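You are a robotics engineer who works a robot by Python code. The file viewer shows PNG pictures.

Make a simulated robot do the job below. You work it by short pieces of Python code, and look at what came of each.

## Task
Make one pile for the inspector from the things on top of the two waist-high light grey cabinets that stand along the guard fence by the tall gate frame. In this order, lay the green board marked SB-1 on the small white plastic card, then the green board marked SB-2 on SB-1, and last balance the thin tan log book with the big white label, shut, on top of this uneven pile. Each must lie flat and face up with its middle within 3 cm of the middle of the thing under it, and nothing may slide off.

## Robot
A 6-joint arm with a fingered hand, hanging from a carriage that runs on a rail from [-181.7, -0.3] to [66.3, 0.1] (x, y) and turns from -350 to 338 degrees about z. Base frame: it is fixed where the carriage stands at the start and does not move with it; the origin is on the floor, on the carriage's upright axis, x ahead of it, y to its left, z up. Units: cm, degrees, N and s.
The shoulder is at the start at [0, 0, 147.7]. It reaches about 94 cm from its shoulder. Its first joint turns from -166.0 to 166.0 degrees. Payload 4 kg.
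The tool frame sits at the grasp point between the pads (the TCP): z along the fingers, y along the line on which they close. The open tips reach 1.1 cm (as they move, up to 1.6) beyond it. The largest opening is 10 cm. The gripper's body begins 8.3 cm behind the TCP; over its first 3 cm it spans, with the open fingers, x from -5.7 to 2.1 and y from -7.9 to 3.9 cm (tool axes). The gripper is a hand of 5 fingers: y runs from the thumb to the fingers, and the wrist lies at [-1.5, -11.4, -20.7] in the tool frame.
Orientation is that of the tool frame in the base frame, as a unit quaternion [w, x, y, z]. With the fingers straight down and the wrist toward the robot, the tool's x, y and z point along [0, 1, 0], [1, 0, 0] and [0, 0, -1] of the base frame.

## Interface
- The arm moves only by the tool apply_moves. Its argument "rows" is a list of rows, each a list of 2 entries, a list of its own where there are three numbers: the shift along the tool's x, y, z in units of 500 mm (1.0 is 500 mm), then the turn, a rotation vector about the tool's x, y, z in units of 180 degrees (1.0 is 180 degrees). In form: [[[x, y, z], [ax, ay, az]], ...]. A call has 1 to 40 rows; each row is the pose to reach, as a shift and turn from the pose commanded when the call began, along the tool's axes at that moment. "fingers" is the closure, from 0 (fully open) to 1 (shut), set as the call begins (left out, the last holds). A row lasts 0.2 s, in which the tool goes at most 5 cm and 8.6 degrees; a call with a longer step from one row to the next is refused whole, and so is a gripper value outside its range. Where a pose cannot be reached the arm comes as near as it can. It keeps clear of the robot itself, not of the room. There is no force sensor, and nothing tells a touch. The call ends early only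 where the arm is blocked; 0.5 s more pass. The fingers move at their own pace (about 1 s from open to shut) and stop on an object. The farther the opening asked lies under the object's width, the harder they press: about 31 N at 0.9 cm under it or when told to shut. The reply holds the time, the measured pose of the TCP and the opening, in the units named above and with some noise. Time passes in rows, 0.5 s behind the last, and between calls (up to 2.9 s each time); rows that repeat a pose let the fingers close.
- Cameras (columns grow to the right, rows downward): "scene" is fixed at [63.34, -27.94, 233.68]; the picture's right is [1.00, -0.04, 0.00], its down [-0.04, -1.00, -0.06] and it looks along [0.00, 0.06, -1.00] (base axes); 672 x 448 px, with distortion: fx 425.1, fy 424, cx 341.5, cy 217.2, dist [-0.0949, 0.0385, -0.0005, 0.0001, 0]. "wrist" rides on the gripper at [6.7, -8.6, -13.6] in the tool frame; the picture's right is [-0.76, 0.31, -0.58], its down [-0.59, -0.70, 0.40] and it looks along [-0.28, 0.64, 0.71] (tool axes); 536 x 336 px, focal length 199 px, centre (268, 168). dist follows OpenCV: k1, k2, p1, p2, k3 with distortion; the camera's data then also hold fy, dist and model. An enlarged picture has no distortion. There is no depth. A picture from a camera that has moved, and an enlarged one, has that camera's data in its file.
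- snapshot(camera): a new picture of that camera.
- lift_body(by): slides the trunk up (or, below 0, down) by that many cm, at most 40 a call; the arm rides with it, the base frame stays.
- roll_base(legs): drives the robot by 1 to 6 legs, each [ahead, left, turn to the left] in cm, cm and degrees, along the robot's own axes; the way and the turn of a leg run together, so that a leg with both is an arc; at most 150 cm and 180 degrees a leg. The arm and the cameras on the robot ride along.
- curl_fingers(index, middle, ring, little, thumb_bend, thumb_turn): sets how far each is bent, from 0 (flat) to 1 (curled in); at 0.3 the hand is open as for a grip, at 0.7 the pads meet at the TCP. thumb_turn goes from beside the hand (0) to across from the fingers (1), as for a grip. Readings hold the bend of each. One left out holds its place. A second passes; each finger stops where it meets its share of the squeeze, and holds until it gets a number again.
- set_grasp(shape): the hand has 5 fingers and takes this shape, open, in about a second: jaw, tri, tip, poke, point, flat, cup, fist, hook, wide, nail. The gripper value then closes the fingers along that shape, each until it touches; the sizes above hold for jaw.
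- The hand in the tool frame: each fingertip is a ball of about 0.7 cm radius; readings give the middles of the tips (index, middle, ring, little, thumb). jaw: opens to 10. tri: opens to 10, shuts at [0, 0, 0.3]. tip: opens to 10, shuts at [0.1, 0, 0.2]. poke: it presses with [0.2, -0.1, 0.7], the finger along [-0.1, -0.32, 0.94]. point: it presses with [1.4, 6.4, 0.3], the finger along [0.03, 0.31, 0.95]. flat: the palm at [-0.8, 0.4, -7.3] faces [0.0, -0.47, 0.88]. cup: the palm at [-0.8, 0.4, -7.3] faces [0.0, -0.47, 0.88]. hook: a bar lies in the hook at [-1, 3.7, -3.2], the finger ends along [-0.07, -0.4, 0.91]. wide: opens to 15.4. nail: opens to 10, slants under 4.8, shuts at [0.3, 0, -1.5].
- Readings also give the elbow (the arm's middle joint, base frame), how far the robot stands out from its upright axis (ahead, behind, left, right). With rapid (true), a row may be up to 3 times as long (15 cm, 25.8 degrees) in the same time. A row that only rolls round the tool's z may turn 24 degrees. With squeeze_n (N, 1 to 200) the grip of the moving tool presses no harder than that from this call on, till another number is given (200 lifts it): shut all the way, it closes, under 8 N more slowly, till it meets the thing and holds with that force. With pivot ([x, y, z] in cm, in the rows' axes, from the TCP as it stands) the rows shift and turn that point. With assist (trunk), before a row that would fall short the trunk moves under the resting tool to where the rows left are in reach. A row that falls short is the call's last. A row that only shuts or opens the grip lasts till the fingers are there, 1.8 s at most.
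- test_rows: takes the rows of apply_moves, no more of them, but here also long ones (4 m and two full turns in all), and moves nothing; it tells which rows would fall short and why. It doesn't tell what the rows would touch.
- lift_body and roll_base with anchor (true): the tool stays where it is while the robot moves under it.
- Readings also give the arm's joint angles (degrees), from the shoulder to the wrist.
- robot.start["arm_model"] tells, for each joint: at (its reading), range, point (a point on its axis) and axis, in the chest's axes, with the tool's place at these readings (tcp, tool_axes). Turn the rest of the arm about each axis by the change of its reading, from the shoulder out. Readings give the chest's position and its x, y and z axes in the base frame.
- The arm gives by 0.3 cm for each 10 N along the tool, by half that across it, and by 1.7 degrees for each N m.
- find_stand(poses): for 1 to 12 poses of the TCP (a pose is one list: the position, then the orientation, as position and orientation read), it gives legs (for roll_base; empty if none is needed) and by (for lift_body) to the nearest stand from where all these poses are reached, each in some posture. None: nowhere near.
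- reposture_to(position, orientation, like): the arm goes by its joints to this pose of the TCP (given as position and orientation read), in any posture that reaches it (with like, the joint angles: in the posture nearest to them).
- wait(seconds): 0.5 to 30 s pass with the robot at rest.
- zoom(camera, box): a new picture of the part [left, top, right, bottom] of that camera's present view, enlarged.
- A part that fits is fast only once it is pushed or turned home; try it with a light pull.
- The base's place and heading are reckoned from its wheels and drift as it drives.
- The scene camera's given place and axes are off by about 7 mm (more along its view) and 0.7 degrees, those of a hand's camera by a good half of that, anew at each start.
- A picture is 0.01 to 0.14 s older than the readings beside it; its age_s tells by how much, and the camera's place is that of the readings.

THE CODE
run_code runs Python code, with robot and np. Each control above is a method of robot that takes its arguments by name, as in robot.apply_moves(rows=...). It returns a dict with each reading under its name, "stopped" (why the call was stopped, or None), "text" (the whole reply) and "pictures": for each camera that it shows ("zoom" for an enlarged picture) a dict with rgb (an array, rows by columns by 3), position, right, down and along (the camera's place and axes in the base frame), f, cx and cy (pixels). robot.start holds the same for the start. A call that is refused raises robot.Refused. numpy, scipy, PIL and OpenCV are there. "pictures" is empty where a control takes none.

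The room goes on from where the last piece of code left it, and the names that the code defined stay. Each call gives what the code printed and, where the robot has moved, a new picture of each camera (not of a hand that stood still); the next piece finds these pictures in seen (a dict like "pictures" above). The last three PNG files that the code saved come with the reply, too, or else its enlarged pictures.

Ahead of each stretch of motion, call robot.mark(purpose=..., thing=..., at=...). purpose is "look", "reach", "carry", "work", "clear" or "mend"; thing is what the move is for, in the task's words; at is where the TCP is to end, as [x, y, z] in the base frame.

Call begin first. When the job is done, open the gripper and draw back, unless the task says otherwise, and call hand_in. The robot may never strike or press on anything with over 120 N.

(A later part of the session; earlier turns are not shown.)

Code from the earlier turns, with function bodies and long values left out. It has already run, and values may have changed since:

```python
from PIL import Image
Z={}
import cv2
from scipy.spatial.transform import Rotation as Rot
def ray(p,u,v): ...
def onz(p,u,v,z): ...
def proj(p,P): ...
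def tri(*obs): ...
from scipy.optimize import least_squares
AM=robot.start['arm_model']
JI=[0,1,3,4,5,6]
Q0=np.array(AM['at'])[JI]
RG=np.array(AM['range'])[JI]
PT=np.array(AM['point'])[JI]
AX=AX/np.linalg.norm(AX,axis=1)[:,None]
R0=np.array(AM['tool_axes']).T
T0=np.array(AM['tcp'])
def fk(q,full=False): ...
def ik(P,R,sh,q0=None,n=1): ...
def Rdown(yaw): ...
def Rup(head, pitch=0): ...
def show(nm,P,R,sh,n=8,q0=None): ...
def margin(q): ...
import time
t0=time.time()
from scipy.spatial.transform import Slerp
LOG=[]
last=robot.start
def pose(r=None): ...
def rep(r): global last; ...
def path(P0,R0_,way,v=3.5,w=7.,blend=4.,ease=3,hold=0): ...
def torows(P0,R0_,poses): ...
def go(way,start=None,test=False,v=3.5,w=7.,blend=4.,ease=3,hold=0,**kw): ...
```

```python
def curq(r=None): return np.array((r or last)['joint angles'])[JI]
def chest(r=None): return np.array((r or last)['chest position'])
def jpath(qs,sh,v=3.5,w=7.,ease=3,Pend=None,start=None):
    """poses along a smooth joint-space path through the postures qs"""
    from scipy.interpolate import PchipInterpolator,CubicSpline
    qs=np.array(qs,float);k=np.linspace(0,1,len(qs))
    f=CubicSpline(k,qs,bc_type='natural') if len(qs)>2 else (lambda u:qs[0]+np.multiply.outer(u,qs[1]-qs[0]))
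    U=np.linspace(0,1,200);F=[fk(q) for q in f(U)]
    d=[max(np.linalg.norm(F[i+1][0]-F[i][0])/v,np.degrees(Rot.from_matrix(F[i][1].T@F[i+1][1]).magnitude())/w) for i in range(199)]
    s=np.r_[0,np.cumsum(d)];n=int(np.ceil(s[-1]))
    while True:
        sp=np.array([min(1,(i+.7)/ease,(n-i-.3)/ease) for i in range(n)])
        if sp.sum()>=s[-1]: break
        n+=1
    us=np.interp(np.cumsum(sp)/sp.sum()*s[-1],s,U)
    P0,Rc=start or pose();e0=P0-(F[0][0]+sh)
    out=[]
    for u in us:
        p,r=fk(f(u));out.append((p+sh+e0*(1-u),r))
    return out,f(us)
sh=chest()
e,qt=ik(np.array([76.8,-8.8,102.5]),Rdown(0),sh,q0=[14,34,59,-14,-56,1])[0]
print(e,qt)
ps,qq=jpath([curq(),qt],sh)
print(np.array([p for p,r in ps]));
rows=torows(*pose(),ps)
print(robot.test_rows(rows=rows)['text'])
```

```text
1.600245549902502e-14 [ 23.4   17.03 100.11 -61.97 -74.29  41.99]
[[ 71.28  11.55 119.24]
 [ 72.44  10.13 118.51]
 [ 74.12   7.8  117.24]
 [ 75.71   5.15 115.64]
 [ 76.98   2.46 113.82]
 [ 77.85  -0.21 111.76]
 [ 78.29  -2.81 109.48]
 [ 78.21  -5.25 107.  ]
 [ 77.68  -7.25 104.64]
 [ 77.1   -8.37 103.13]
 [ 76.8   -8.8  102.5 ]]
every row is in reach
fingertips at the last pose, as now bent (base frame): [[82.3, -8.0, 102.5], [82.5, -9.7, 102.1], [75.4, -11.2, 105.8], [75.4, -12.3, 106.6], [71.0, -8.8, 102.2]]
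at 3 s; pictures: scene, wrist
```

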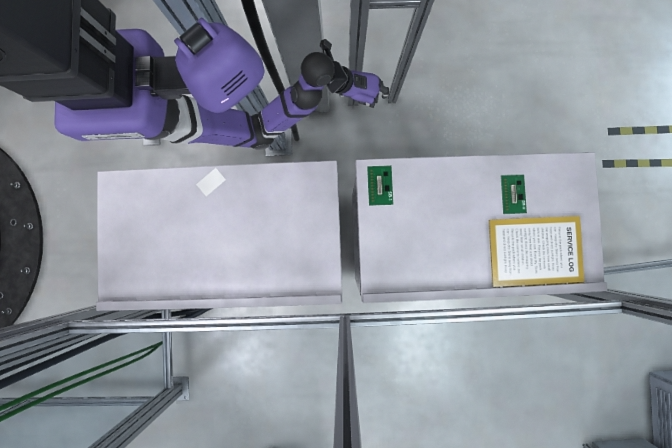

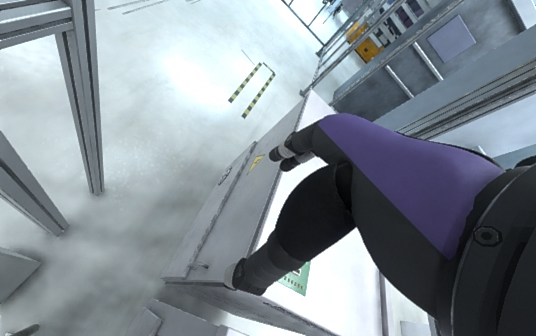

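```python
W1=robot.snapshot(camera='wrist')['pictures']['wrist']
r=rep(robot.apply_moves(rows=rows,fingers=0.72))
H1=r
W2=r['pictures']['wrist'];S2=r['pictures']['scene']
Z['h1w']=robot.zoom(camera='wrist',box=[170,130,370,300])['pictures']['zoom']
Z['h1s']=robot.zoom(camera='scene',box=[330,140,430,220])['pictures']['zoom']
```

```text
t 5.7 P [ 76.71  -9.03 102.37] x [0.003, 1.0, 0.003] y [1.0, -0.003, -0.0] z [0.0, 0.003, -1.0] w 2.75 stopped None
  q [23.7, 17.1, 0.0, 100.1, -63.2, -74.1, 42.8] base [24.69, 0.24, 0.2] chest [24.41, -0.11, 147.89] out [57.9, 9.4, 9.4, 21.4]
  bend [0.59, 0.59, 0.94, 0.96, 0.59, 1.0] tips [[0.85, 2.1, 0.36], [-0.96, 2.05, 0.43], [-2.35, -1.69, -4.17], [-3.48, -1.62, -4.88], [0.01, -2.28, 0.34]]
Traceback (most recent call last):
  File "code11", line 5, in <module>
    W2=r['pictures']['wrist'];S2=r['pictures']['scene']
       ~~~~~~~~~~~~~^^^^^^^^^
KeyError: 'wrist'
at 6 s; pictures: scene, wrist
```

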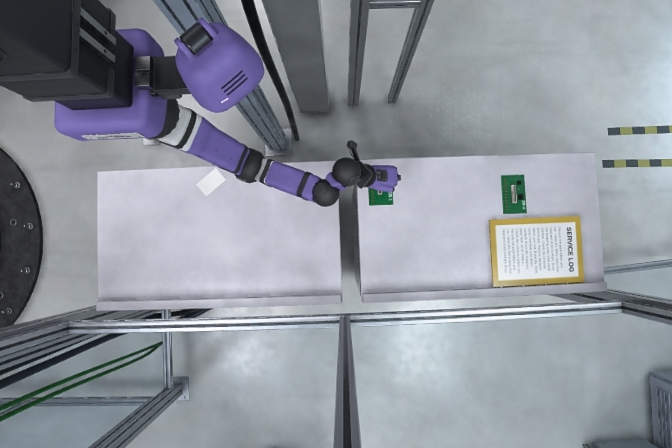

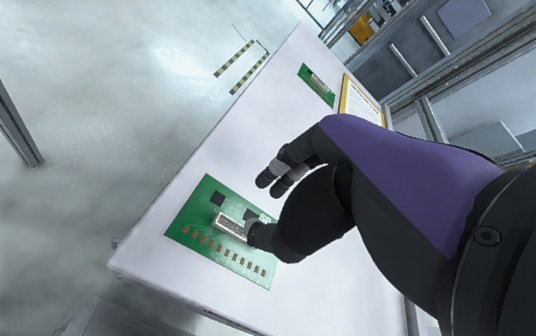

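```python
W2=seen['wrist'];S2=seen['scene']
def zoom(cam,box): return robot.zoom(camera=cam,box=box)['pictures']['zoom']
def tiles(cam,box,name,scale=6):
    """one large undistorted picture of the box, stitched from sharp enlargements; returns a camera dict"""
    base=None;parts=[]
    Wd,Hd=(536,336) if cam=='wrist' else (672,448)
    tw,th=Wd/scale,Hd/scale
    nx=int(np.ceil((box[2]-box[0])/(tw*.92)));ny=int(np.ceil((box[3]-box[1])/(th*.92)))
    for j in range(ny):
        for i in range(nx):
            cx=box[0]+(i+.5)*(box[2]-box[0])/nx;cy=box[1]+(j+.5)*(box[3]-box[1])/ny
            b=[max(0,cx-tw/2),max(0,cy-th/2),min(Wd,cx+tw/2),min(Hd,cy+th/2)]
            parts.append(zoom(cam,[float(round(x)) for x in b]))
    f=np.mean([p['f'] for p in parts])
    xs=[(-p['cx']/p['f'],(p['rgb'].shape[1]-p['cx'])/p['f']) for p in parts];ys=[(-p['cy']/p['f'],(p['rgb'].shape[0]-p['cy'])/p['f']) for p in parts]
    x0=min(a for a,b in xs);x1=max(b for a,b in xs);y0=min(a for a,b in ys);y1=max(b for a,b in ys)
    Wn,Hn=int((x1-x0)*f),int((y1-y0)*f);im=np.zeros((Hn,Wn,3),np.uint8)
    for p in parts:
        k=f/p['f'];M=np.array([[k,0,-x0*f-k*p['cx']],[0,k,-y0*f-k*p['cy']]])
        a=cv2.warpAffine(p['rgb'],M,(Wn,Hn),flags=cv2.INTER_CUBIC,borderMode=cv2.BORDER_REPLICATE)
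        m=cv2.warpAffine(np.ones(p['rgb'].shape[:2],np.uint8),M,(Wn,Hn),flags=cv2.INTER_NEAREST)>0
        im[m]=a[m]
    out={k:np.mean([p[k] for p in parts],0) for k in ('position','right','down','along')}
    out.update(f=f,cx=-x0*f,cy=-y0*f,rgb=im);Z[name]=out
    Image.fromarray(im).save(name+'.png');return out
p=tiles('wrist',[155,150,315,298],'h1w');print(p['f'],p['rgb'].shape,p['position'])
p=tiles('wrist',[270,10,400,140],'h1w2');print(p['f'],p['rgb'].shape)
p=tiles('scene',[330,140,430,210],'h1s');print(p['f'],p['rgb'].shape)
```

```text
1187.3 (919, 1012, 3) [ 68.22  -2.32 115.9 ]
1196.2 (852, 926, 3)
2510.9 (657, 673, 3)
at 6 s; pictures: h1w.png, h1w2.png, h1s.png
```

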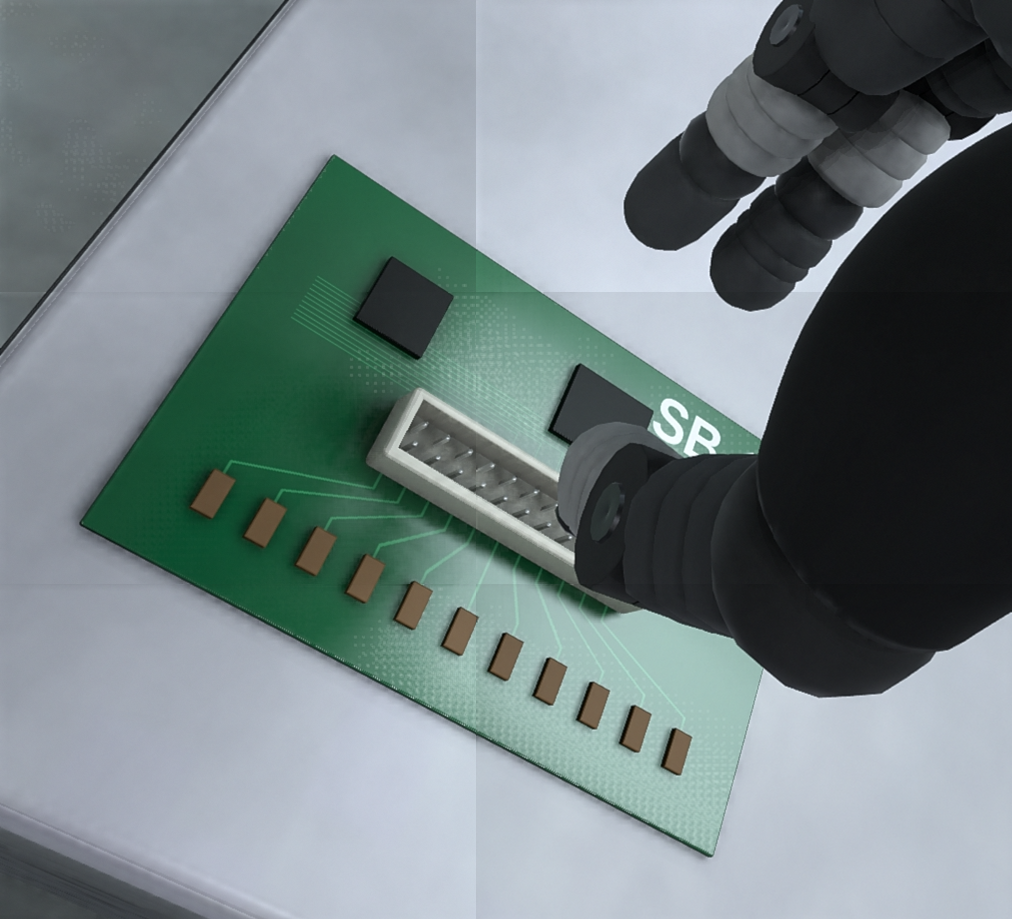

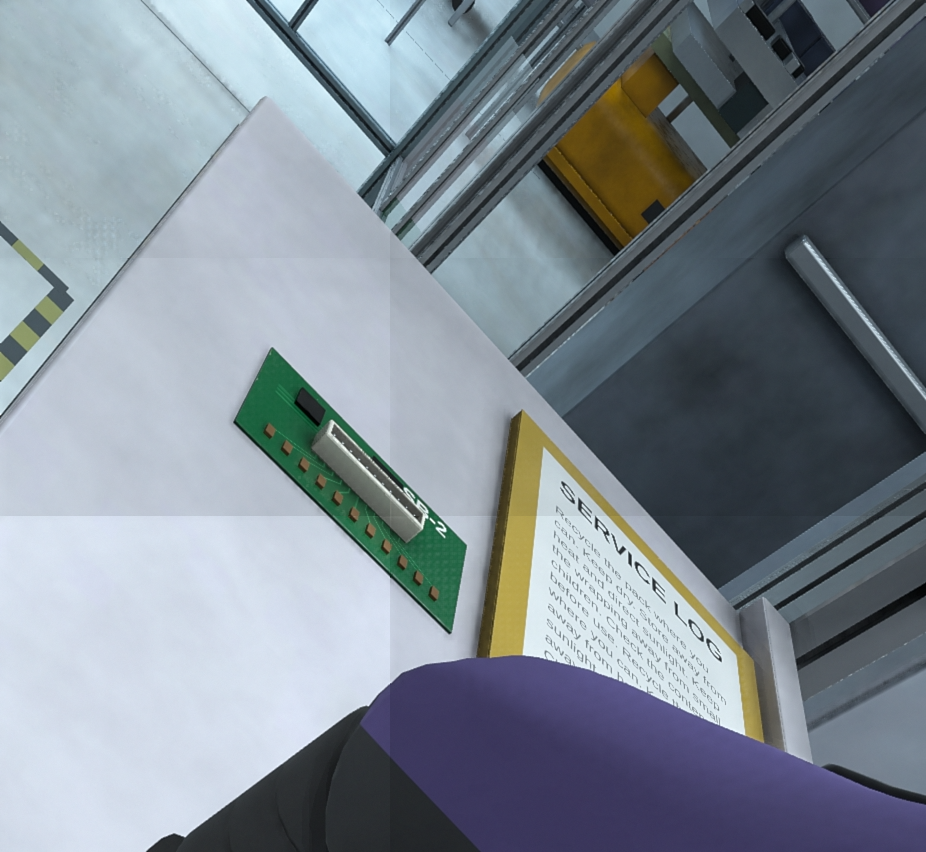

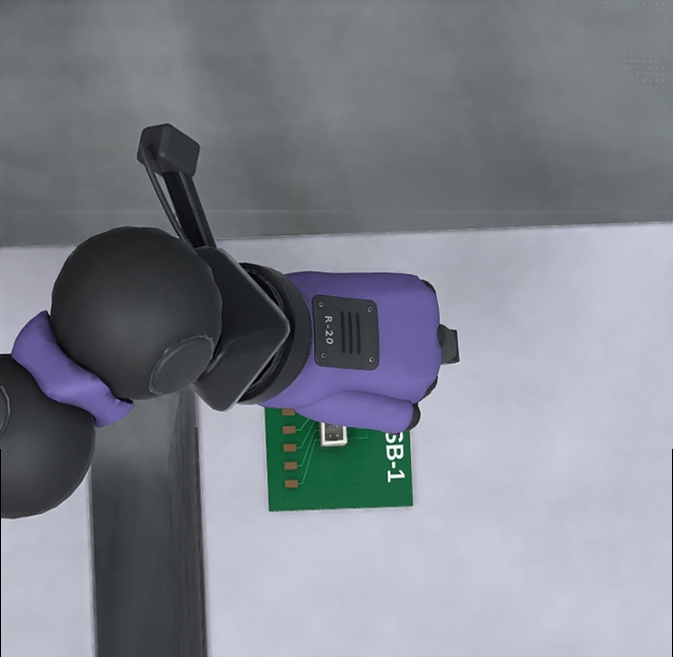

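```python
p=Z['h1w']
def fitrect(p,obs,init,loc):
    # obs: pixels; loc: local xyz; unknown x,y,z,yaw
    def res(a):
        c,s=np.cos(a[3]),np.sin(a[3]);Rz=np.array([[c,-s,0],[s,c,0],[0,0,1]])
        return (proj(p,np.array(loc)@Rz.T+a[:3])-np.array(obs)).ravel()
    o=least_squares(res,init);return o.x[:3],np.degrees(o.x[3]),o.fun.round(1)
print('SB1',fitrect(p,[(80,522),(334,154),(714,854)],[76.8,-9.8,95,0],[(-4,6.5,0),(4,6.5,0),(-4,-6.5,0)]))
print('SB2',fitrect(Z['h1w2'],[(234,420),(272,347),(467,545),(451,631)],[121,-14,95,0],[(-4,6.5,0),(4,6.5,0),(4,-6.5,0),(-4,-6.5,0)]))
P,R=pose(H1)
tips=np.array(H1['fingertips'])@R.T+P
print('tips px',proj(p,tips), 'r px',[p['f']*.7/np.linalg.norm(t-p['position']) for t in tips])
print('obs index ~ (667,207) r42, middle ~ (752,268) r42')
for nm,a,b in [('A',(80,522),(206,106)),('B',(334,154),(360,100)),('D',(714,854),(217,355))]:
    print(nm,tri((p,*a),(Z['sb1'],*b)))
# connector top corners and foot
for z in (94.8,95.0,95.6,95.8,96.0):
    print(z,onz(p,420,387,z),onz(p,383,452,z),onz(p,367,463,z))
print('book top corner',tri((Z['h1w2'],522,410),(Z['bk'],468,49)), 'foot',onz(Z['h1w2'],511,419,94.7))
print('lip',tri((Z['h1w2'],762,597),(Z['bk'],595,344)))
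```

```text
SB1 (array([ 76.95, -10.3 ,  94.6 ]), np.float64(0.7604758065695247), array([ 1.3,  0.9, -0.6, -1.7, -1. ,  0.5]))
SB2 (array([121.57, -14.41,  94.8 ]), np.float64(0.7724115729064098), array([ 2. , -0.9, -0.2, -1. , -2. ,  0.3, -0.2,  1.7]))
tips px [[ 680.25  228.88]
 [ 763.39  297.14]
 [1011.36  503.21]
 [1128.03  536.54]
 [ 624.33  513.91]] r px [np.float64(45.10898612406042), np.float64(43.50878641410355), np.float64(56.537545052660576), np.float64(55.275046641410476), np.float64(50.05132674368401)]
obs index ~ (667,207) r42, middle ~ (752,268) r42
A (array([72.61, -3.64, 96.28]), [0.13, 0.13])
B (array([80.68, -3.56, 95.08]), [0.21, 0.21])
D (array([ 72.83, -16.33,  95.4 ]), [0.04, 0.04])
94.8 [77.61 -7.54 94.8 ] [76.19 -7.51 94.8 ] [75.88 -7.34 94.8 ]
95.0 [77.53 -7.49 95.  ] [76.12 -7.46 95.  ] [75.8 -7.3 95. ]
95.6 [77.26 -7.34 95.6 ] [75.89 -7.31 95.6 ] [75.59 -7.15 95.6 ]
95.8 [77.17 -7.29 95.8 ] [75.82 -7.26 95.8 ] [75.51 -7.11 95.8 ]
96.0 [77.08 -7.24 96.  ] [75.74 -7.21 96.  ] [75.44 -7.06 96.  ]
book top corner (array([143.53, -22.55,  95.58]), [0.08, 0.08]) foot [144.18 -22.61  94.7 ]
lip (array([150.77, -44.84,  96.72]), [0.19, 0.19])
at 6 s; pictures: none, as the robot has not moved
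```

```python
tgt=np.array([76.55,-9.65,95.95])
robot.mark(purpose='reach',thing='green board SB-1',at=tgt.tolist())
r=go([(tgt+[0,0,2.5],Rdown(0.3)),(tgt,Rdown(0.3))],v=1.5,ease=2)
p=tiles('wrist',[205,140,330,260],'g1w')
p=tiles('scene',[330,150,430,215],'g1s')
```

```text
rows 6
t 7.3 P [76.66 -9.37 96.01] x [-0.008, 1.0, -0.004] y [1.0, 0.008, -0.001] z [-0.001, -0.004, -1.0] w 2.75 stopped None
  q [20.6, 10.9, 0.0, 94.4, -33.0, -66.8, 13.4] base [24.69, 0.24, 0.2] chest [24.41, -0.09, 147.89] out [57.9, 9.4, 9.4, 17.5]
  bend [0.59, 0.59, 0.94, 0.96, 0.59, 1.0] tips [[0.85, 2.1, 0.36], [-0.96, 2.05, 0.43], [-2.35, -1.69, -4.17], [-3.48, -1.62, -4.88], [0.01, -2.28, 0.34]]
at 7 s; pictures: scene, wrist, g1w.png, g1s.png
```

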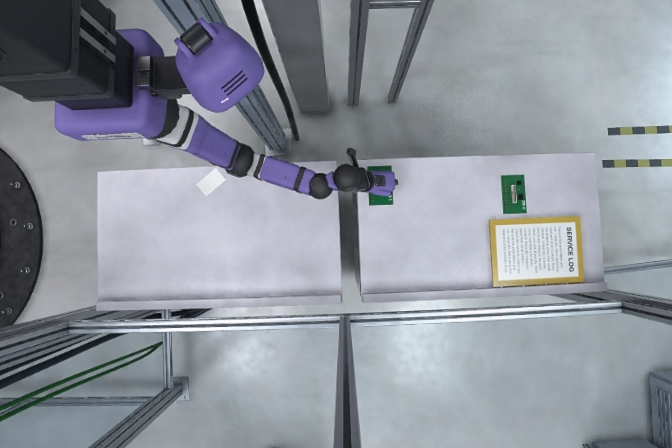

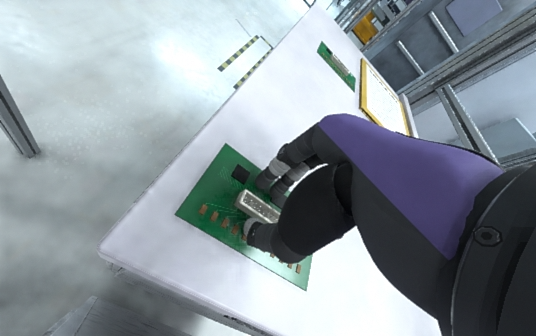

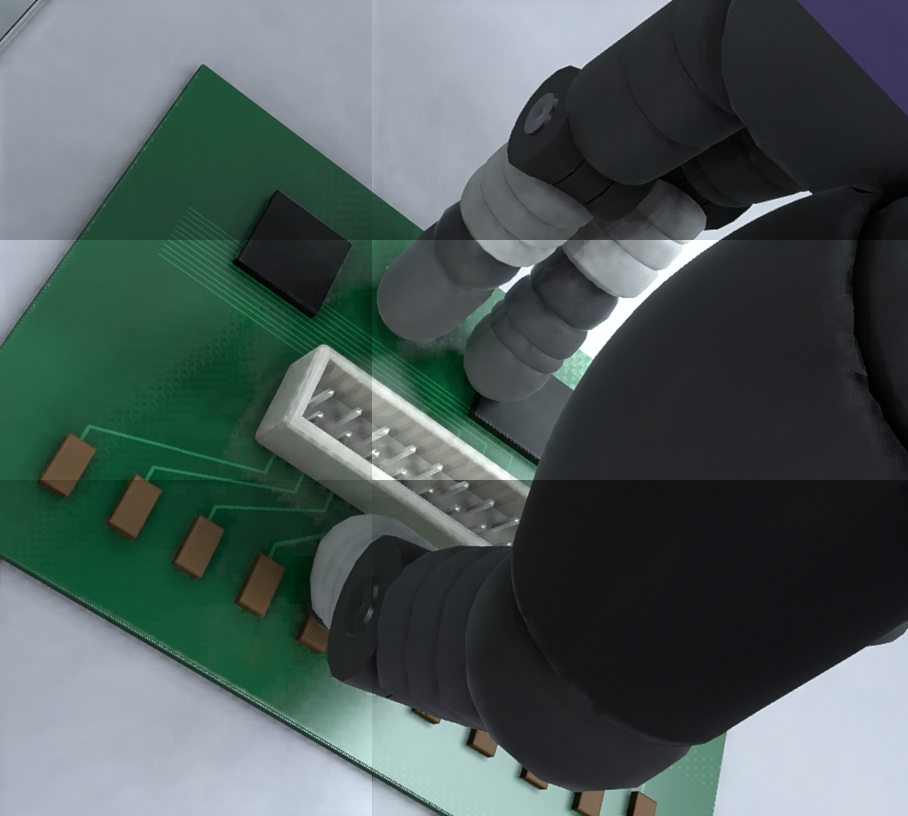

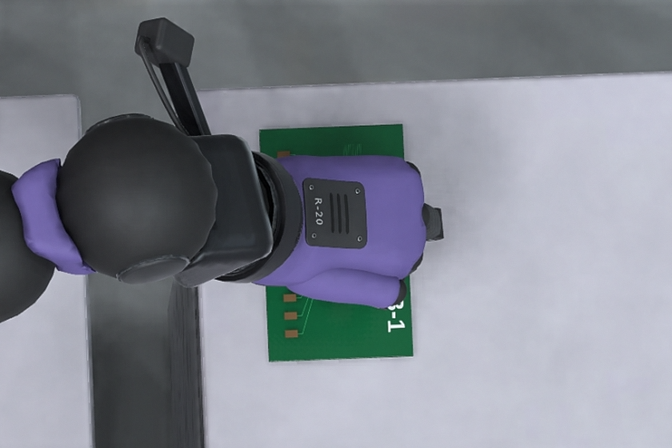

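```python
G1=last
p=tiles('wrist',[165,135,320,298],'g1w')
Z['g1w2']=tiles('wrist',[300,20,420,140],'g1w2')
```

```text
at 7 s; pictures: g1w.png, g1w2.png
```

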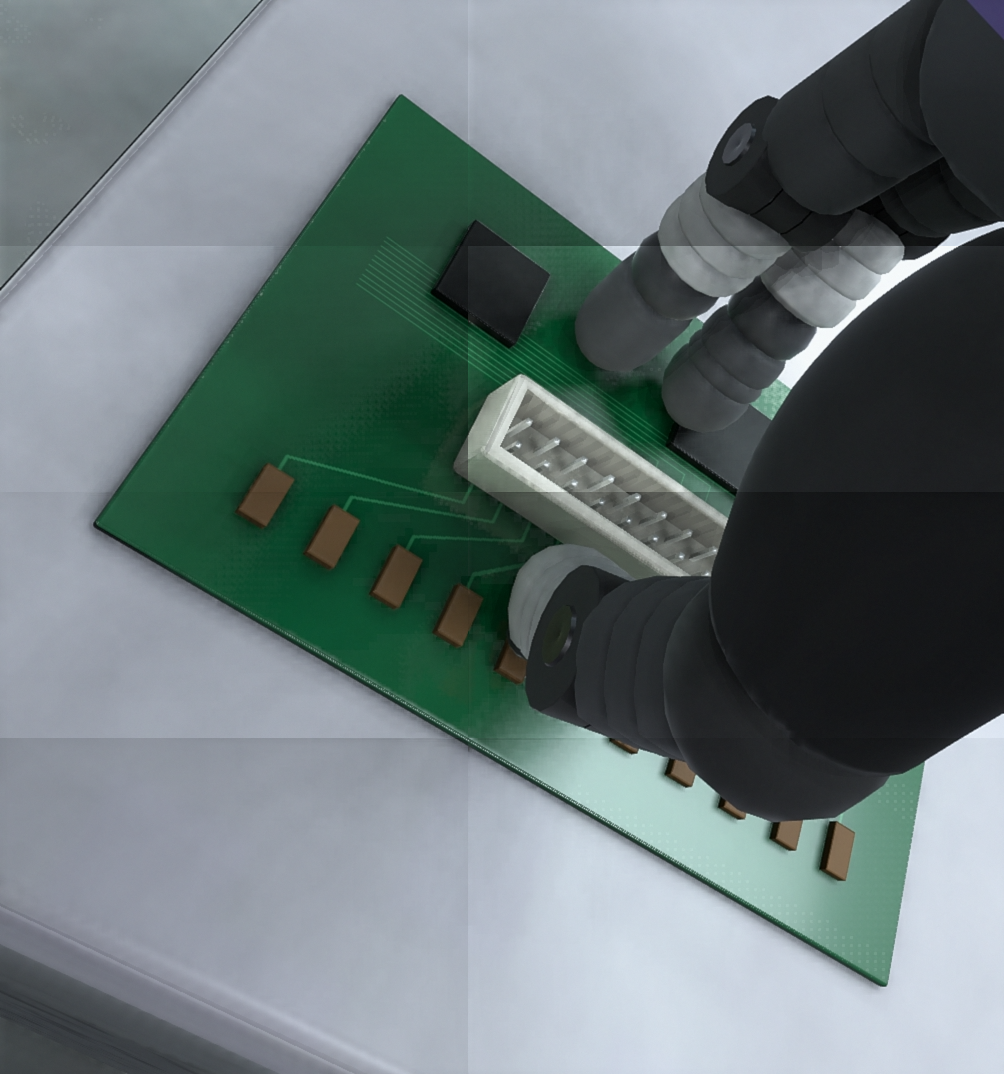

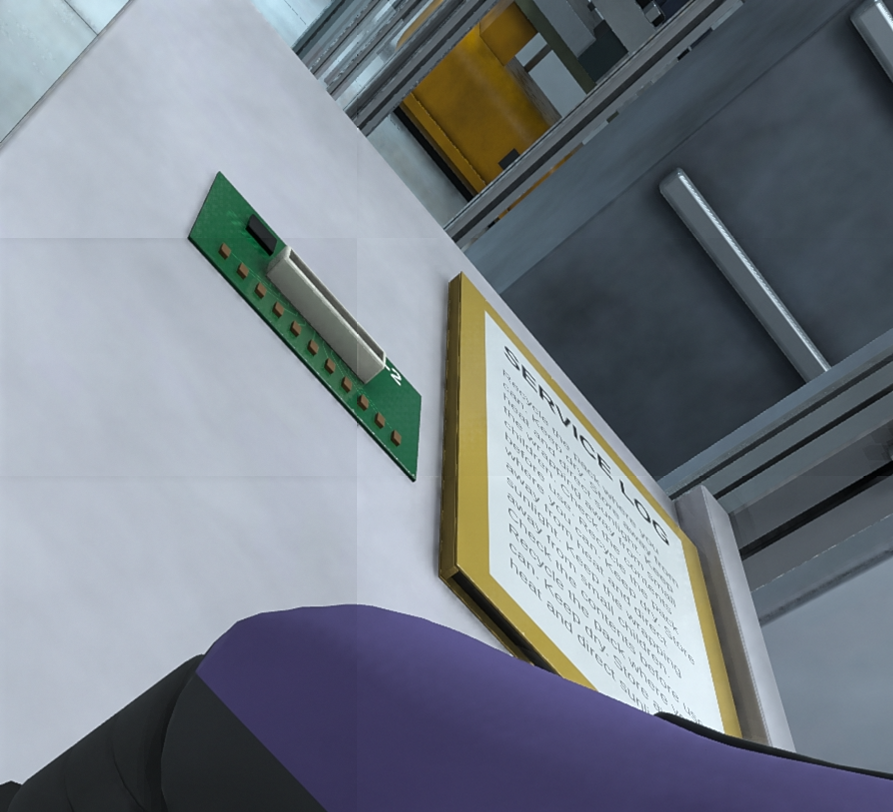

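```python
p=Z['g1w']
print('SB1',fitrect(p,[(94,521),(401,94),(887,983)],[76.8,-9.8,95,0],[(-4,6.5,0),(4,6.5,0),(-4,-6.5,0)]))
print('SB2',fitrect(Z['g1w2'],[(188,235),(219,172),(421,395),(416,477)],[121,-14,95,0],[(-4,6.5,0),(4,6.5,0),(4,-6.5,0),(-4,-6.5,0)]))
def adj(p,e,wrist):
    q=dict(p);B=np.stack([p['right'],p['down'],p['along']],1)
    q['position']=np.array(p['position'])+B@e[:3]
    B2=B@Rot.from_rotvec(np.radians(e[3:6])).as_matrix()
    q['right'],q['down'],q['along']=B2.T;return q
LOC=np.array([(-4,6.5,0),(4,6.5,0),(4,-6.5,0),(-4,-6.5,0)],float)
def place(a,z,loc): 
    c,s=np.cos(np.radians(a[2])),np.sin(np.radians(a[2]));return np.array(loc,float)@np.array([[c,-s,0],[s,c,0],[0,0,1]]).T+[a[0],a[1],z]
def wt(r): 
    P,R=pose(r);return np.array(r['fingertips'])@R.T+P
def res(a,v=False):
    ew,es,b1,b2,z=a[:6],a[6:12],a[12:15],a[15:18],a[18];n1,n2=a[19:25],a[25:31]
    C1,C2=place(b1,z,LOC),place(b2,z,LOC);o=[]
    o+=[(proj(adj(Z['h1w'],ew+n1,1),C1[[0,1,3]])-[(80,522),(334,154),(714,854)])/1.5]
    o+=[(proj(adj(Z['h1w2'],ew+n1,1),C2)-[(234,420),(272,347),(467,545),(451,631)])/1.5]
    o+=[(proj(adj(Z['g1w'],ew+n2,1),C1[[0,1,3]])-[(94,521),(401,94),(887,983)])/1.5]
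    o+=[(proj(adj(Z['g1w2'],ew+n2,1),C2)-[(188,235),(219,172),(421,395),(416,477)])/1.5]
    o+=[(proj(adj(Z['h1w'],ew,1),wt(H1)[:2])-[(669,205),(753,268)])/6]
    o+=[(proj(adj(Z['g1w'],ew,1),wt(G1)[:2])-[(620,326),(705,389)])/6]
    o+=[(proj(adj(Z['w1'],ew,1),wt(robot.start)[:2])-[(141,237),(164,259)])/3]
    o+=[(proj(adj(Z['sb1'],es,0),C1)-[(206,106),(360,100),(371,349),(217,355)])/.7]
    o+=[(proj(adj(Z['sb2'],es,0),C2)-[(226,78),(403,72),(422,359),(244,365)])/.7]
    if v: print([x.round(1).ravel().tolist() for x in o])
    o+=[ew[:3]/.25,ew[3:]/.25,es[:3]/[.4,.4,.7],es[3:]/.4,n1/.04,n2/.04]
    return np.concatenate([x.ravel() for x in o])
a0=np.r_[np.zeros(12),76.8,-10,0,121.3,-14.4,0,94.7,np.zeros(12)]
o=least_squares(res,a0);a=o.x;res(a,True);sd=np.sqrt(np.diag(np.linalg.inv(o.jac.T@o.jac)))
print('ew',a[:6],'es',a[6:12],'b1',a[12:15],'b2',a[15:18],'z',a[18],'sd',sd[12:19])
EW,ES=a[:6].copy(),a[6:12].copy()
p=adj(Z['g1w'],EW+a[25:31],1);zb=a[18]
foot=onz(p,453,467,zb);print('foot',foot)
for h in (.7,.8,.9,1.,1.1): print(h,onz(p,481,451,zb+h),onz(p,523,373,zb+h))
p=adj(Z['g1w2'],EW+a[25:31],1)
print('book foot',onz(p,439,576,zb-.16))
for h in (.6,.8,1.,1.2): print(h,onz(p,456,567,zb-.16+h),onz(adj(Z['bk'],ES,0),57,65,zb-.16+h))
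print(wt(G1))
```

```text
SB1 (array([ 76.86, -10.36,  94.63]), np.float64(0.6958673672602786), array([ 1.7,  1.9, -0. , -3.4, -2.2,  0.8]))
SB2 (array([121.68, -14.56,  94.65]), np.float64(0.8842048321132056), array([ 3.4, -0.6,  0.6, -2.7, -2.5,  0.6, -2.1,  2.8]))
[[0.7, -0.1, -0.0, -0.8, 0.2, 1.0], [0.2, 0.2, -0.6, 0.3, -0.6, 0.0, 0.1, 0.9], [0.6, 0.5, -0.6, -1.0, -0.9, 0.1], [0.9, -0.5, -0.0, -1.5, -0.1, 0.0, -0.4, 1.2], [1.4, 0.8, 1.4, 1.6], [-0.6, -1.7, -0.5, -0.7], [-1.0, 0.1, -0.8, 0.6], [-0.1, -0.1, -0.4, -0.2, 0.5, 0.0, -0.3, 0.3], [0.9, 1.0, 0.2, -0.3, -0.9, -1.1, -0.0, 0.3]]
ew [ 0.18  0.28 -0.05 -0.05 -0.38  0.49] es [ 0.05  0.24 -0.03 -0.22 -0.05 -0.31] b1 [ 76.68 -10.47   0.33] b2 [121.3  -14.78   0.29] z 94.53255411810757 sd [0.14 0.09 0.22 0.16 0.18 0.24 0.17]
foot [75.74 -7.55 94.53]
0.7 [75.81 -7.59 95.23] [77.23 -7.64 95.23]
0.8 [75.76 -7.56 95.33] [77.17 -7.61 95.33]
0.9 [75.7  -7.53 95.43] [77.11 -7.57 95.43]
1.0 [75.65 -7.5  95.53] [77.04 -7.54 95.53]
1.1 [75.59 -7.47 95.63] [76.98 -7.51 95.63]
book foot [112.42 -23.18  94.37]
0.6 [112.56 -23.33  94.97] [112.43 -23.09  94.97]
0.8 [111.95 -23.05  95.17] [112.36 -23.1   95.17]
1.0 [111.34 -22.78  95.37] [112.29 -23.1   95.37]
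1.2 [110.72 -22.5   95.57] [112.22 -23.11  95.57]
[[ 78.75  -8.5   95.64]
 [ 78.72 -10.31  95.58]
 [ 75.   -11.72 100.19]
 [ 75.08 -12.84 100.91]
 [ 74.38  -9.38  95.67]]
at 7 s; pictures: none, as the robot has not moved
```

```python
Ph,Rh=pose(H1)
Rc=Rdown(0)@Rh.T@Rdown(0.3);Pc=np.array([76.8,-8.8,102.5])+Rdown(0)@Rh.T@(tgt-Ph)
CMD=(Pc,Rc);print(Pc,Rc.round(4).tolist())
def mv(way,test=False,v=3.5,w=7.,blend=4.,ease=3,hold=0,poses=None,**kw):
    global CMD
    ps=poses or path(*CMD,way,v,w,blend,ease,hold);rows=torows(*CMD,ps)
    if test:
        print(len(rows),robot.test_rows(rows=rows)['text']);return ps
    r=rep(robot.apply_moves(rows=rows,**kw))
    P,R=pose(r);d=P-ps[-1][0];dr=np.degrees(Rot.from_matrix(R@ps[-1][1].T).as_rotvec())
    print('  rows',len(rows),'off',d,'rot off',dr)
    CMD=ps[-1] if (r['stopped'] is None and np.linalg.norm(d)<1.5) else (P,R)
    return r
g=np.array([76.55,-9.45,95.75])
mv([(g,Rdown(0.3))],ease=1)
r=mv([(g,Rdown(0.3))],ease=1,fingers=1.0,squeeze_n=10)
p=tiles('wrist',[165,135,320,298],'g1c')
```

```text
[76.64 -9.44 96.08] [[-0.0081, 1.0, 0.0], [1.0, 0.0081, -0.0028], [-0.0028, -0.0, -1.0]]
t 7.9 P [76.58 -9.49 96.02] x [-0.008, 1.0, -0.006] y [1.0, 0.008, -0.0] z [0.0, -0.006, -1.0] w 2.74 stopped None
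  q [20.6, 10.7, 0.0, 94.5, -32.8, -66.7, 13.2] base [24.69, 0.24, 0.2] chest [24.42, -0.1, 147.89] out [57.8, 9.4, 9.4, 17.4]
  bend [0.59, 0.59, 0.94, 0.96, 0.59, 1.0] tips [[0.85, 2.1, 0.36], [-0.96, 2.05, 0.43], [-2.35, -1.69, -4.17], [-3.48, -1.62, -4.88], [0.01, -2.28, 0.34]]
  rows 1 off [ 0.03 -0.04  0.27] rot off [-0.32 -0.    0.19]
t 8.6 P [76.56 -9.48 96.04] x [-0.008, 1.0, -0.006] y [1.0, 0.008, -0.003] z [-0.003, -0.006, -1.0] w 1.6 stopped None
  q [20.6, 10.7, 0.0, 94.5, -32.9, -66.8, 13.3] base [24.69, 0.24, 0.2] chest [24.42, -0.1, 147.89] out [57.2, 9.4, 9.4, 17.4]
  bend [0.66, 0.65, 0.94, 0.96, 0.63, 1.0] tips [[0.97, 1.16, 0.28], [-0.89, 1.29, 0.37], [-2.35, -1.69, -4.17], [-3.48, -1.62, -4.88], [0.03, -1.58, 0.35]]
  rows 1 off [ 0.01 -0.03  0.29] rot off [-0.32  0.16  0.19]
at 9 s; pictures: scene, wrist, g1c.png
```

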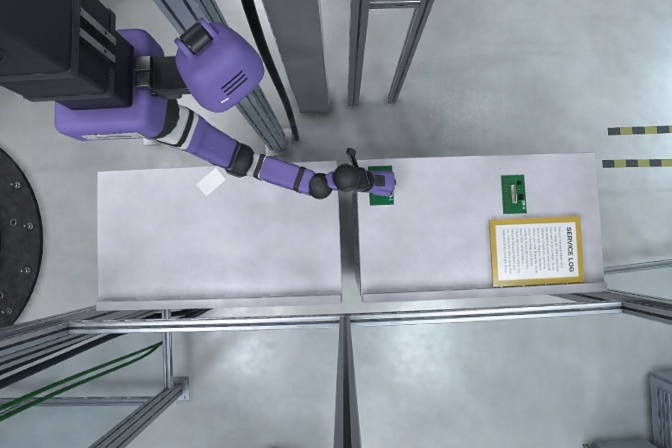

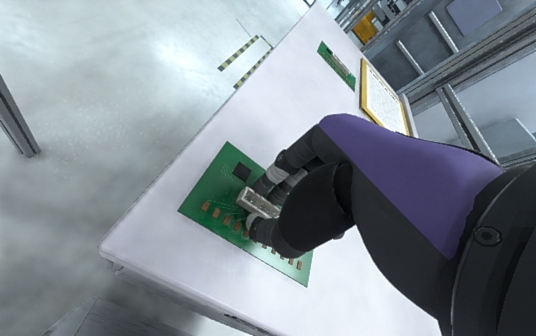

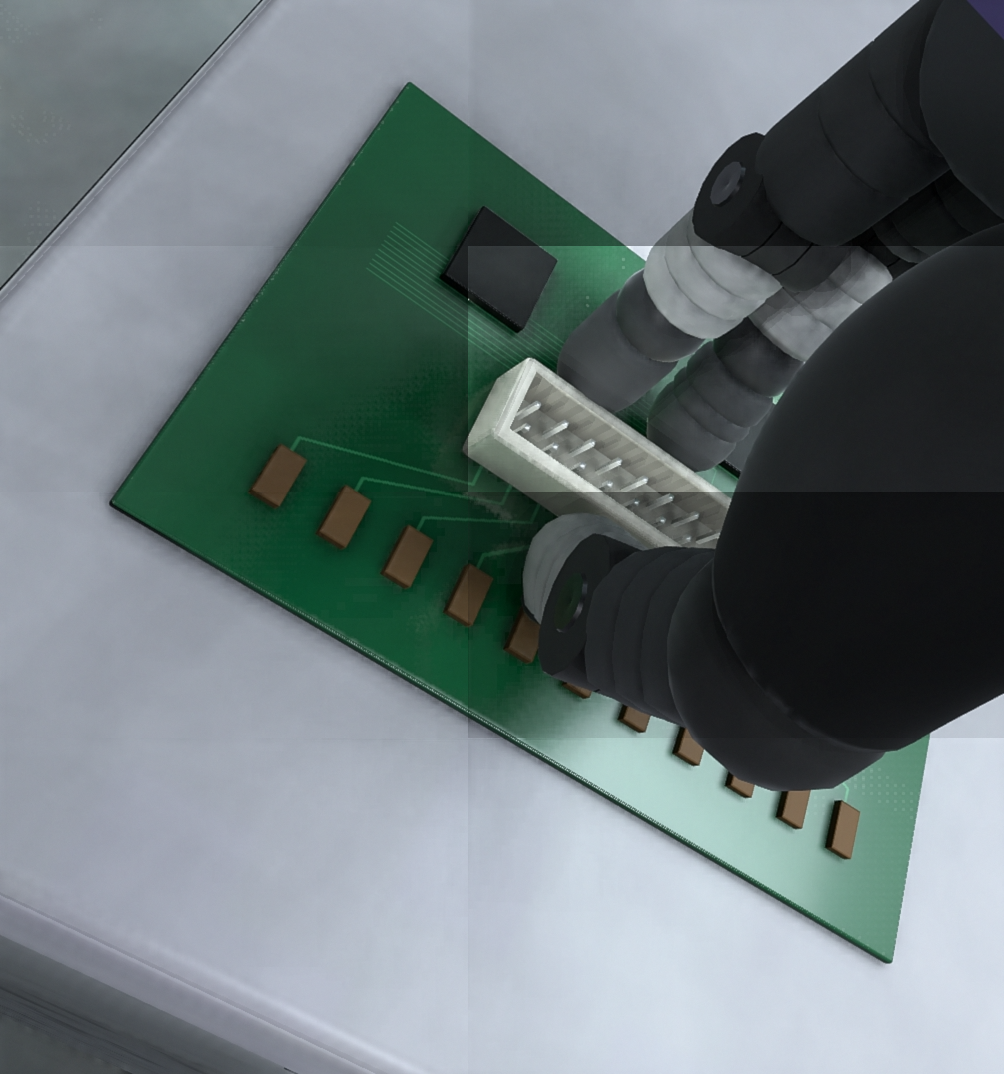

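```python
G1c=last
for cx in (-25,-30,-35,-40):
    for z in (96,101):
        show('place z%d'%z,[20.5,-5.5,z],Rdown(40),[cx,0,147.8],1,q0=[10,20,80,30,-60,-40])
robot.mark(purpose='carry',thing='green board SB-1',at=[20.3,-5.2,96.1])
r=mv([(g+[0,0,1.5],Rdown(0.3)),(g+[0,0,6],Rdown(0.3))],v=1.8,ease=2)
p=tiles('wrist',[165,135,320,298],'g1l')
p=tiles('scene',[330,150,430,215],'g1ls')
```

```text
place z96 [-25, 0, 147.8] err 2.2 [ 30.  15.  88. -84. -56.  19.] elb [-14.  -7. 113.] w5 [  8. -19. 115.] w6 [ 13. -13. 115.]
place z101 [-25, 0, 147.8] err 1.2 [   8.   18.  101.   84. -115. -126.] elb [-10.  -2. 114.] w5 [ 13.  -5. 122.] w6 [ 13. -13. 123.]
place z96 [-30, 0, 147.8] err 0.0 [ 28.  23.  78. -84. -56.  19.] elb [-14.  -9. 115.] w5 [  8. -20. 117.] w6 [ 13. -14. 117.]
place z101 [-30, 0, 147.8] err 2.7 [   8.   26.   91.   84. -115. -126.] elb [-11.  -3. 116.] w5 [ 13.  -6. 124.] w6 [ 13. -14. 124.]
place z96 [-35, 0, 147.8] err 0.0 [ 25.  30.  67. -73. -55.  10.] elb [-15.  -9. 117.] w5 [  8. -20. 116.] w6 [ 13. -14. 117.]
place z101 [-35, 0, 147.8] err 0.5 [ 25.  33.  71. -84. -57.  23.] elb [-14. -10. 119.] w5 [  9. -21. 121.] w6 [ 13. -14. 121.]
place z96 [-40, 0, 147.8] err 0.0 [ 22.  37.  53. -62. -53.  -0.] elb [-16. -10. 121.] w5 [  7. -19. 117.] w6 [ 13. -14. 117.]
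place z101 [-40, 0, 147.8] err 0.0 [ 23.  40.  58. -73. -56.  13.] elb [-16. -10. 122.] w5 [  8. -20. 121.] w6 [ 13. -14. 122.]
t 10.1 P [ 76.53  -9.28 101.78] x [-0.007, 1.0, 0.003] y [1.0, 0.007, 0.003] z [0.003, 0.003, -1.0] w 1.06 stopped None
  q [24.4, 16.4, 0.0, 99.7, -61.4, -73.0, 40.0] base [24.69, 0.24, 0.2] chest [24.41, -0.1, 147.88] out [56.8, 9.4, 9.4, 21.7]
  bend [0.66, 0.67, 1.0, 1.0, 0.66, 1.0] tips [[0.9, 1.31, 0.3], [-0.76, 1.01, 0.4], [-2.29, -2.01, -5.19], [-3.2, -1.84, -6.05], [0.11, -1.34, 0.3]]
  rows 5 off [-0.02  0.17  0.03] rot off [ 0.16 -0.16  0.1 ]
at 10 s; pictures: scene, wrist, g1l.png, g1ls.png
```

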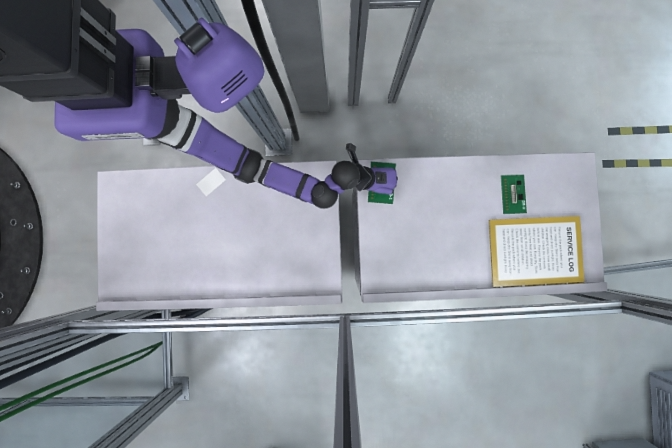

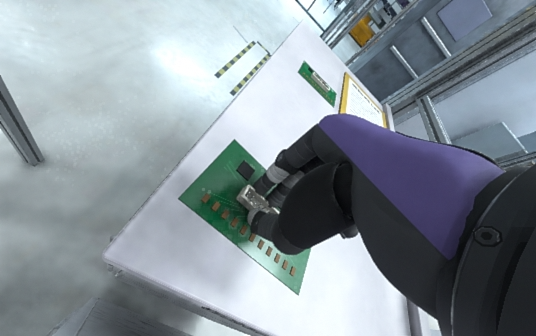

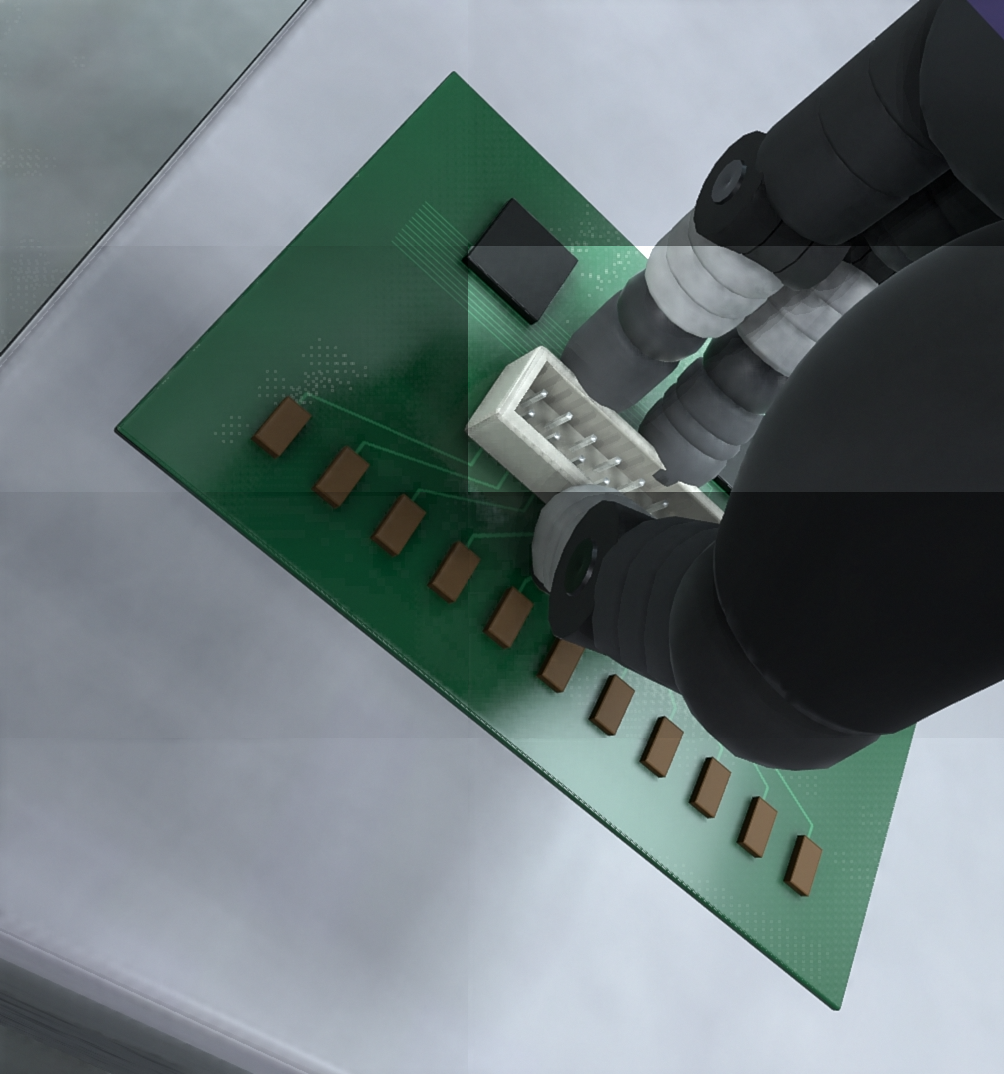

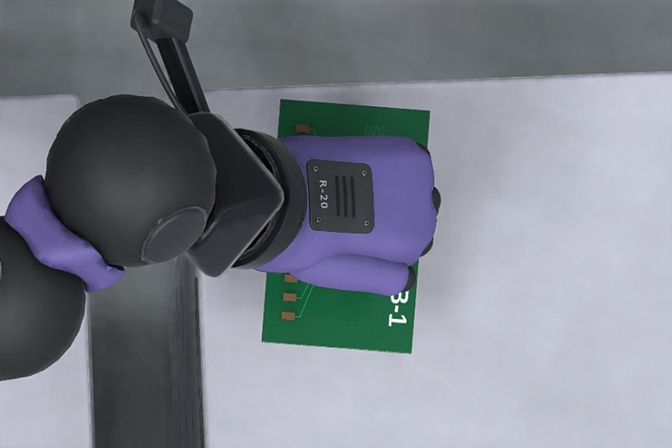

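```python
L1=last
pg=adj(Z['g1w'],EW+a[25:31],1);b1=a[12:15];zb=a[18]
def toloc(P):
    c,s=np.cos(np.radians(b1[2])),np.sin(np.radians(b1[2]));d=P-[b1[0],b1[1],zb]
    return np.array([c*d[0]+s*d[1],-s*d[0]+c*d[1],d[2]])
FE={'A':np.array([-4,6.5,0.]),'B':np.array([4,6.5,0.]),'C':np.array([4,-6.5,0.]),'D':np.array([-4,-6.5,0.])}
FE['k1']=toloc(onz(pg,523,373,zb+.85));FE['k2']=toloc(onz(pg,481,451,zb+.85));FE['kf']=toloc(onz(pg,453,467,zb))
FE['ch1']=toloc(onz(pg,476,220,zb+.2));FE['ch2']=toloc(onz(pg,550,274,zb+.2))
FE['cap0']=toloc(onz(pg,267,495,zb+.12));FE['cap3']=toloc(onz(pg,459,615,zb+.12));FE['cap10']=toloc(onz(pg,839,851,zb+.12))
print(FE)
def fit6(obs,init):
    # obs: list of (cam, {feature: pixel}); returns centre, rotation
    def res(x):
        Rm=Rot.from_rotvec(x[3:]).as_matrix()
        return np.concatenate([(proj(c,np.array([FE[k] for k in d])@Rm.T+x[:3])-np.array(list(d.values()))).ravel() for c,d in obs])
    o=least_squares(res,init);return o.x[:3],Rot.from_rotvec(o.x[3:]).as_matrix(),o.fun.round(1)
pw=adj(Z['g1l'],EW,1)
c,Rb,e=fit6([(pw,dict(A=(114,429),B=(454,71),D=(839,1008),k1=(541,346),k2=(500,411),kf=(467,430),ch1=(513,198),ch2=(578,262),cap0=(282,426),cap3=(456,572),cap10=(805,865)))],[76.8,-10.3,100.5,0,0,0])
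print(c,np.degrees(Rot.from_matrix(Rb).as_rotvec()),e)
P,R=pose(L1);IN1=(R.T@(c-P),R.T@Rb);print('in tool',IN1[0])
ps_=adj(Z['g1ls'],ES,0)
print([onz(ps_,*q,c[2]) for q in [(280,99),(430,111),(412,353),(262,341)]])
print(np.array([FE[k] for k in 'ABCD'])@Rb.T+c)
pc=adj(Z['card'],ES,0)
CARD=np.array([onz(pc,*q,94.6) for q in [(226,238),(361,124),(430,207),(295,321)]]);print(CARD,CARD.mean(0),np.linalg.norm(CARD[1]-CARD[0]),np.linalg.norm(CARD[1]-CARD[2]))
```

```text
{'A': array([-4. ,  6.5,  0. ]), 'B': array([4. , 6.5, 0. ]), 'C': array([ 4. , -6.5,  0. ]), 'D': array([-4. , -6.5,  0. ]), 'k1': array([0.48, 2.88, 0.85]), 'k2': array([-0.93,  2.93,  0.85]), 'kf': array([-0.92,  2.93,  0.  ]), 'ch1': array([2.7 , 4.46, 0.2 ]), 'ch2': array([2.7, 3. , 0.2]), 'cap0': array([-2.71,  4.98,  0.12]), 'cap3': array([-2.72,  1.97,  0.12]), 'cap10': array([-2.74, -5.07,  0.12])}
[ 76.74 -10.43 100.33] [ 2.77  0.52 -6.31] [ 2.3 -2.1 -0.9 -1.4  0.7 -0.6  2.6  0.1 -4.7  2.7 -2.  -0.2 -0.3  0.4  0.1 -1.8  1.7  1.1 -0.4  0.3  0.5  1.2]
in tool [-1.16  0.2   1.45]
[array([ 73.44,  -3.39, 100.33]), array([ 81.44,  -4.31, 100.33]), array([ 79.95, -17.26, 100.33]), array([ 71.99, -16.34, 100.33])]
[[ 73.48  -3.54 100.69]
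 [ 81.43  -4.42 100.6 ]
 [ 80.   -17.32  99.97]
 [ 72.05 -16.45 100.07]]
[[ 15.65  -7.95  94.6 ]
 [ 22.31  -2.59  94.6 ]
 [ 25.59  -6.78  94.6 ]
 [ 18.93 -12.12  94.6 ]] [20.62 -7.36 94.6 ] 8.55420269423869 5.321112937392545
at 10 s; pictures: none, as the robot has not moved
```

```python
def roll(dx,**kw):
    global CMD
    c0=chest();r=rep(robot.roll_base(legs=[[dx,0,0]],**kw))
    P,R=pose(r);print('  chest moved',chest()-c0)
    d=chest()-c0;d[2]=0
    CMD=(CMD[0]+d,CMD[1]);print('  off',P-CMD[0],np.degrees(Rot.from_matrix(R@CMD[1].T).as_rotvec()))
    return r
def Rz(d): return Rot.from_euler('z',d,degrees=True).as_matrix()
def toolfor(c,Rb,IN):
    R=Rb@IN[1].T;return np.array(c,float)-R@IN[0],R
YAW=38
Pt,Rt=toolfor([20.4,-6.6,94.62+2.5],Rz(YAW),IN1)
for cx in (-41,-44,-47): show('hover',Pt,Rt,[cx,0,147.8],1,q0=[22,37,53,-62,-53,0])
roll(-68)
mv([(Pt+[0,0,2],Rt),(Pt,Rt)],test=True);
```

```text
hover [-41, 0, 147.8] err 0.0 [ 23.  38.  55. -69. -54.   1.] elb [-17. -10. 121.] w5 [  6. -20. 119.] w6 [ 12. -14. 119.]
hover [-44, 0, 147.8] err 0.0 [ 21.  44.  45. -61. -52.  -6.] elb [-18. -10. 124.] w5 [  6. -19. 119.] w6 [ 12. -14. 119.]
hover [-47, 0, 147.8] err 0.0 [ 20.  51.  31. -53. -48. -15.] elb [-18. -11. 127.] w5 [  5. -19. 120.] w6 [ 12. -14. 119.]
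t 13.9 P [  9.95  -9.11 101.7 ] x [-0.016, 1.0, 0.003] y [1.0, 0.016, 0.0] z [-0.0, 0.003, -1.0] w 1.04 stopped None
  q [24.4, 16.4, 0.0, 99.6, -61.5, -73.0, 40.0] base [-42.13, -0.05, 0.2] chest [-42.22, 0.03, 147.76] out [56.8, 9.4, 9.4, 21.7]
  bend [0.67, 0.67, 1.0, 1.0, 0.66, 1.0] tips [[0.89, 1.16, 0.31], [-0.76, 1.01, 0.4], [-2.35, -2.0, -5.48], [-3.24, -1.71, -6.22], [0.04, -1.34, 0.29]]
  chest moved [-66.63   0.13  -0.12]
  off [ 0.03  0.21 -0.05] [0.16 0.   0.59]
10 every row is in reach
fingertips at the last pose, as now bent (base frame): [[19.6, -4.0, 98.2], [20.6, -5.4, 98.2], [19.3, -8.4, 104.1], [20.2, -8.8, 104.9], [18.4, -6.4, 98.2]]
at 14 s; pictures: scene, wrist
```

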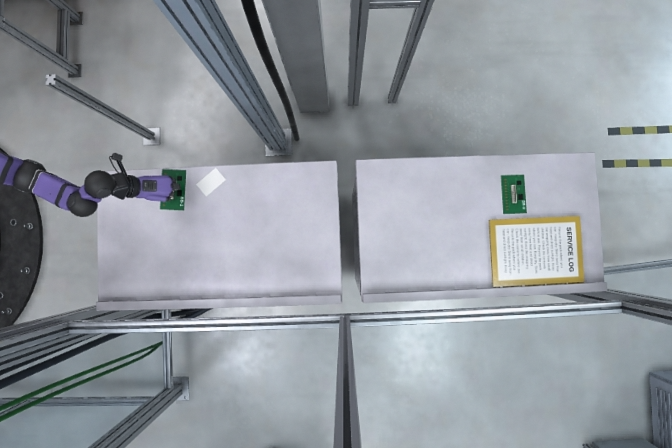

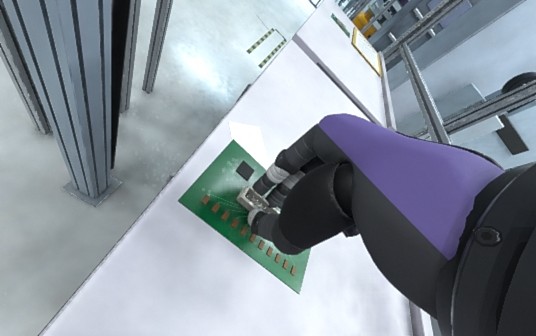

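```python
M1=last
p=tiles('scene',[140,155,240,220],'m1s')
p=tiles('wrist',[170,110,320,298],'m1w')
S=seen['scene'];pa=adj(S,ES,0)
b=onz(pa,151,135,0);print('short post',b,[ (z,onz(pa,51,79,z)[:2]) for z in (70,80,90,100)])
```

```text
short post [-43.01  35.22   0.  ] [(70, array([-53.89,  41.87])), (80, array([-46.73,  37.59])), (90, array([-39.57,  33.31])), (100, array([-32.4 ,  29.03]))]
at 14 s; pictures: m1s.png, m1w.png
```

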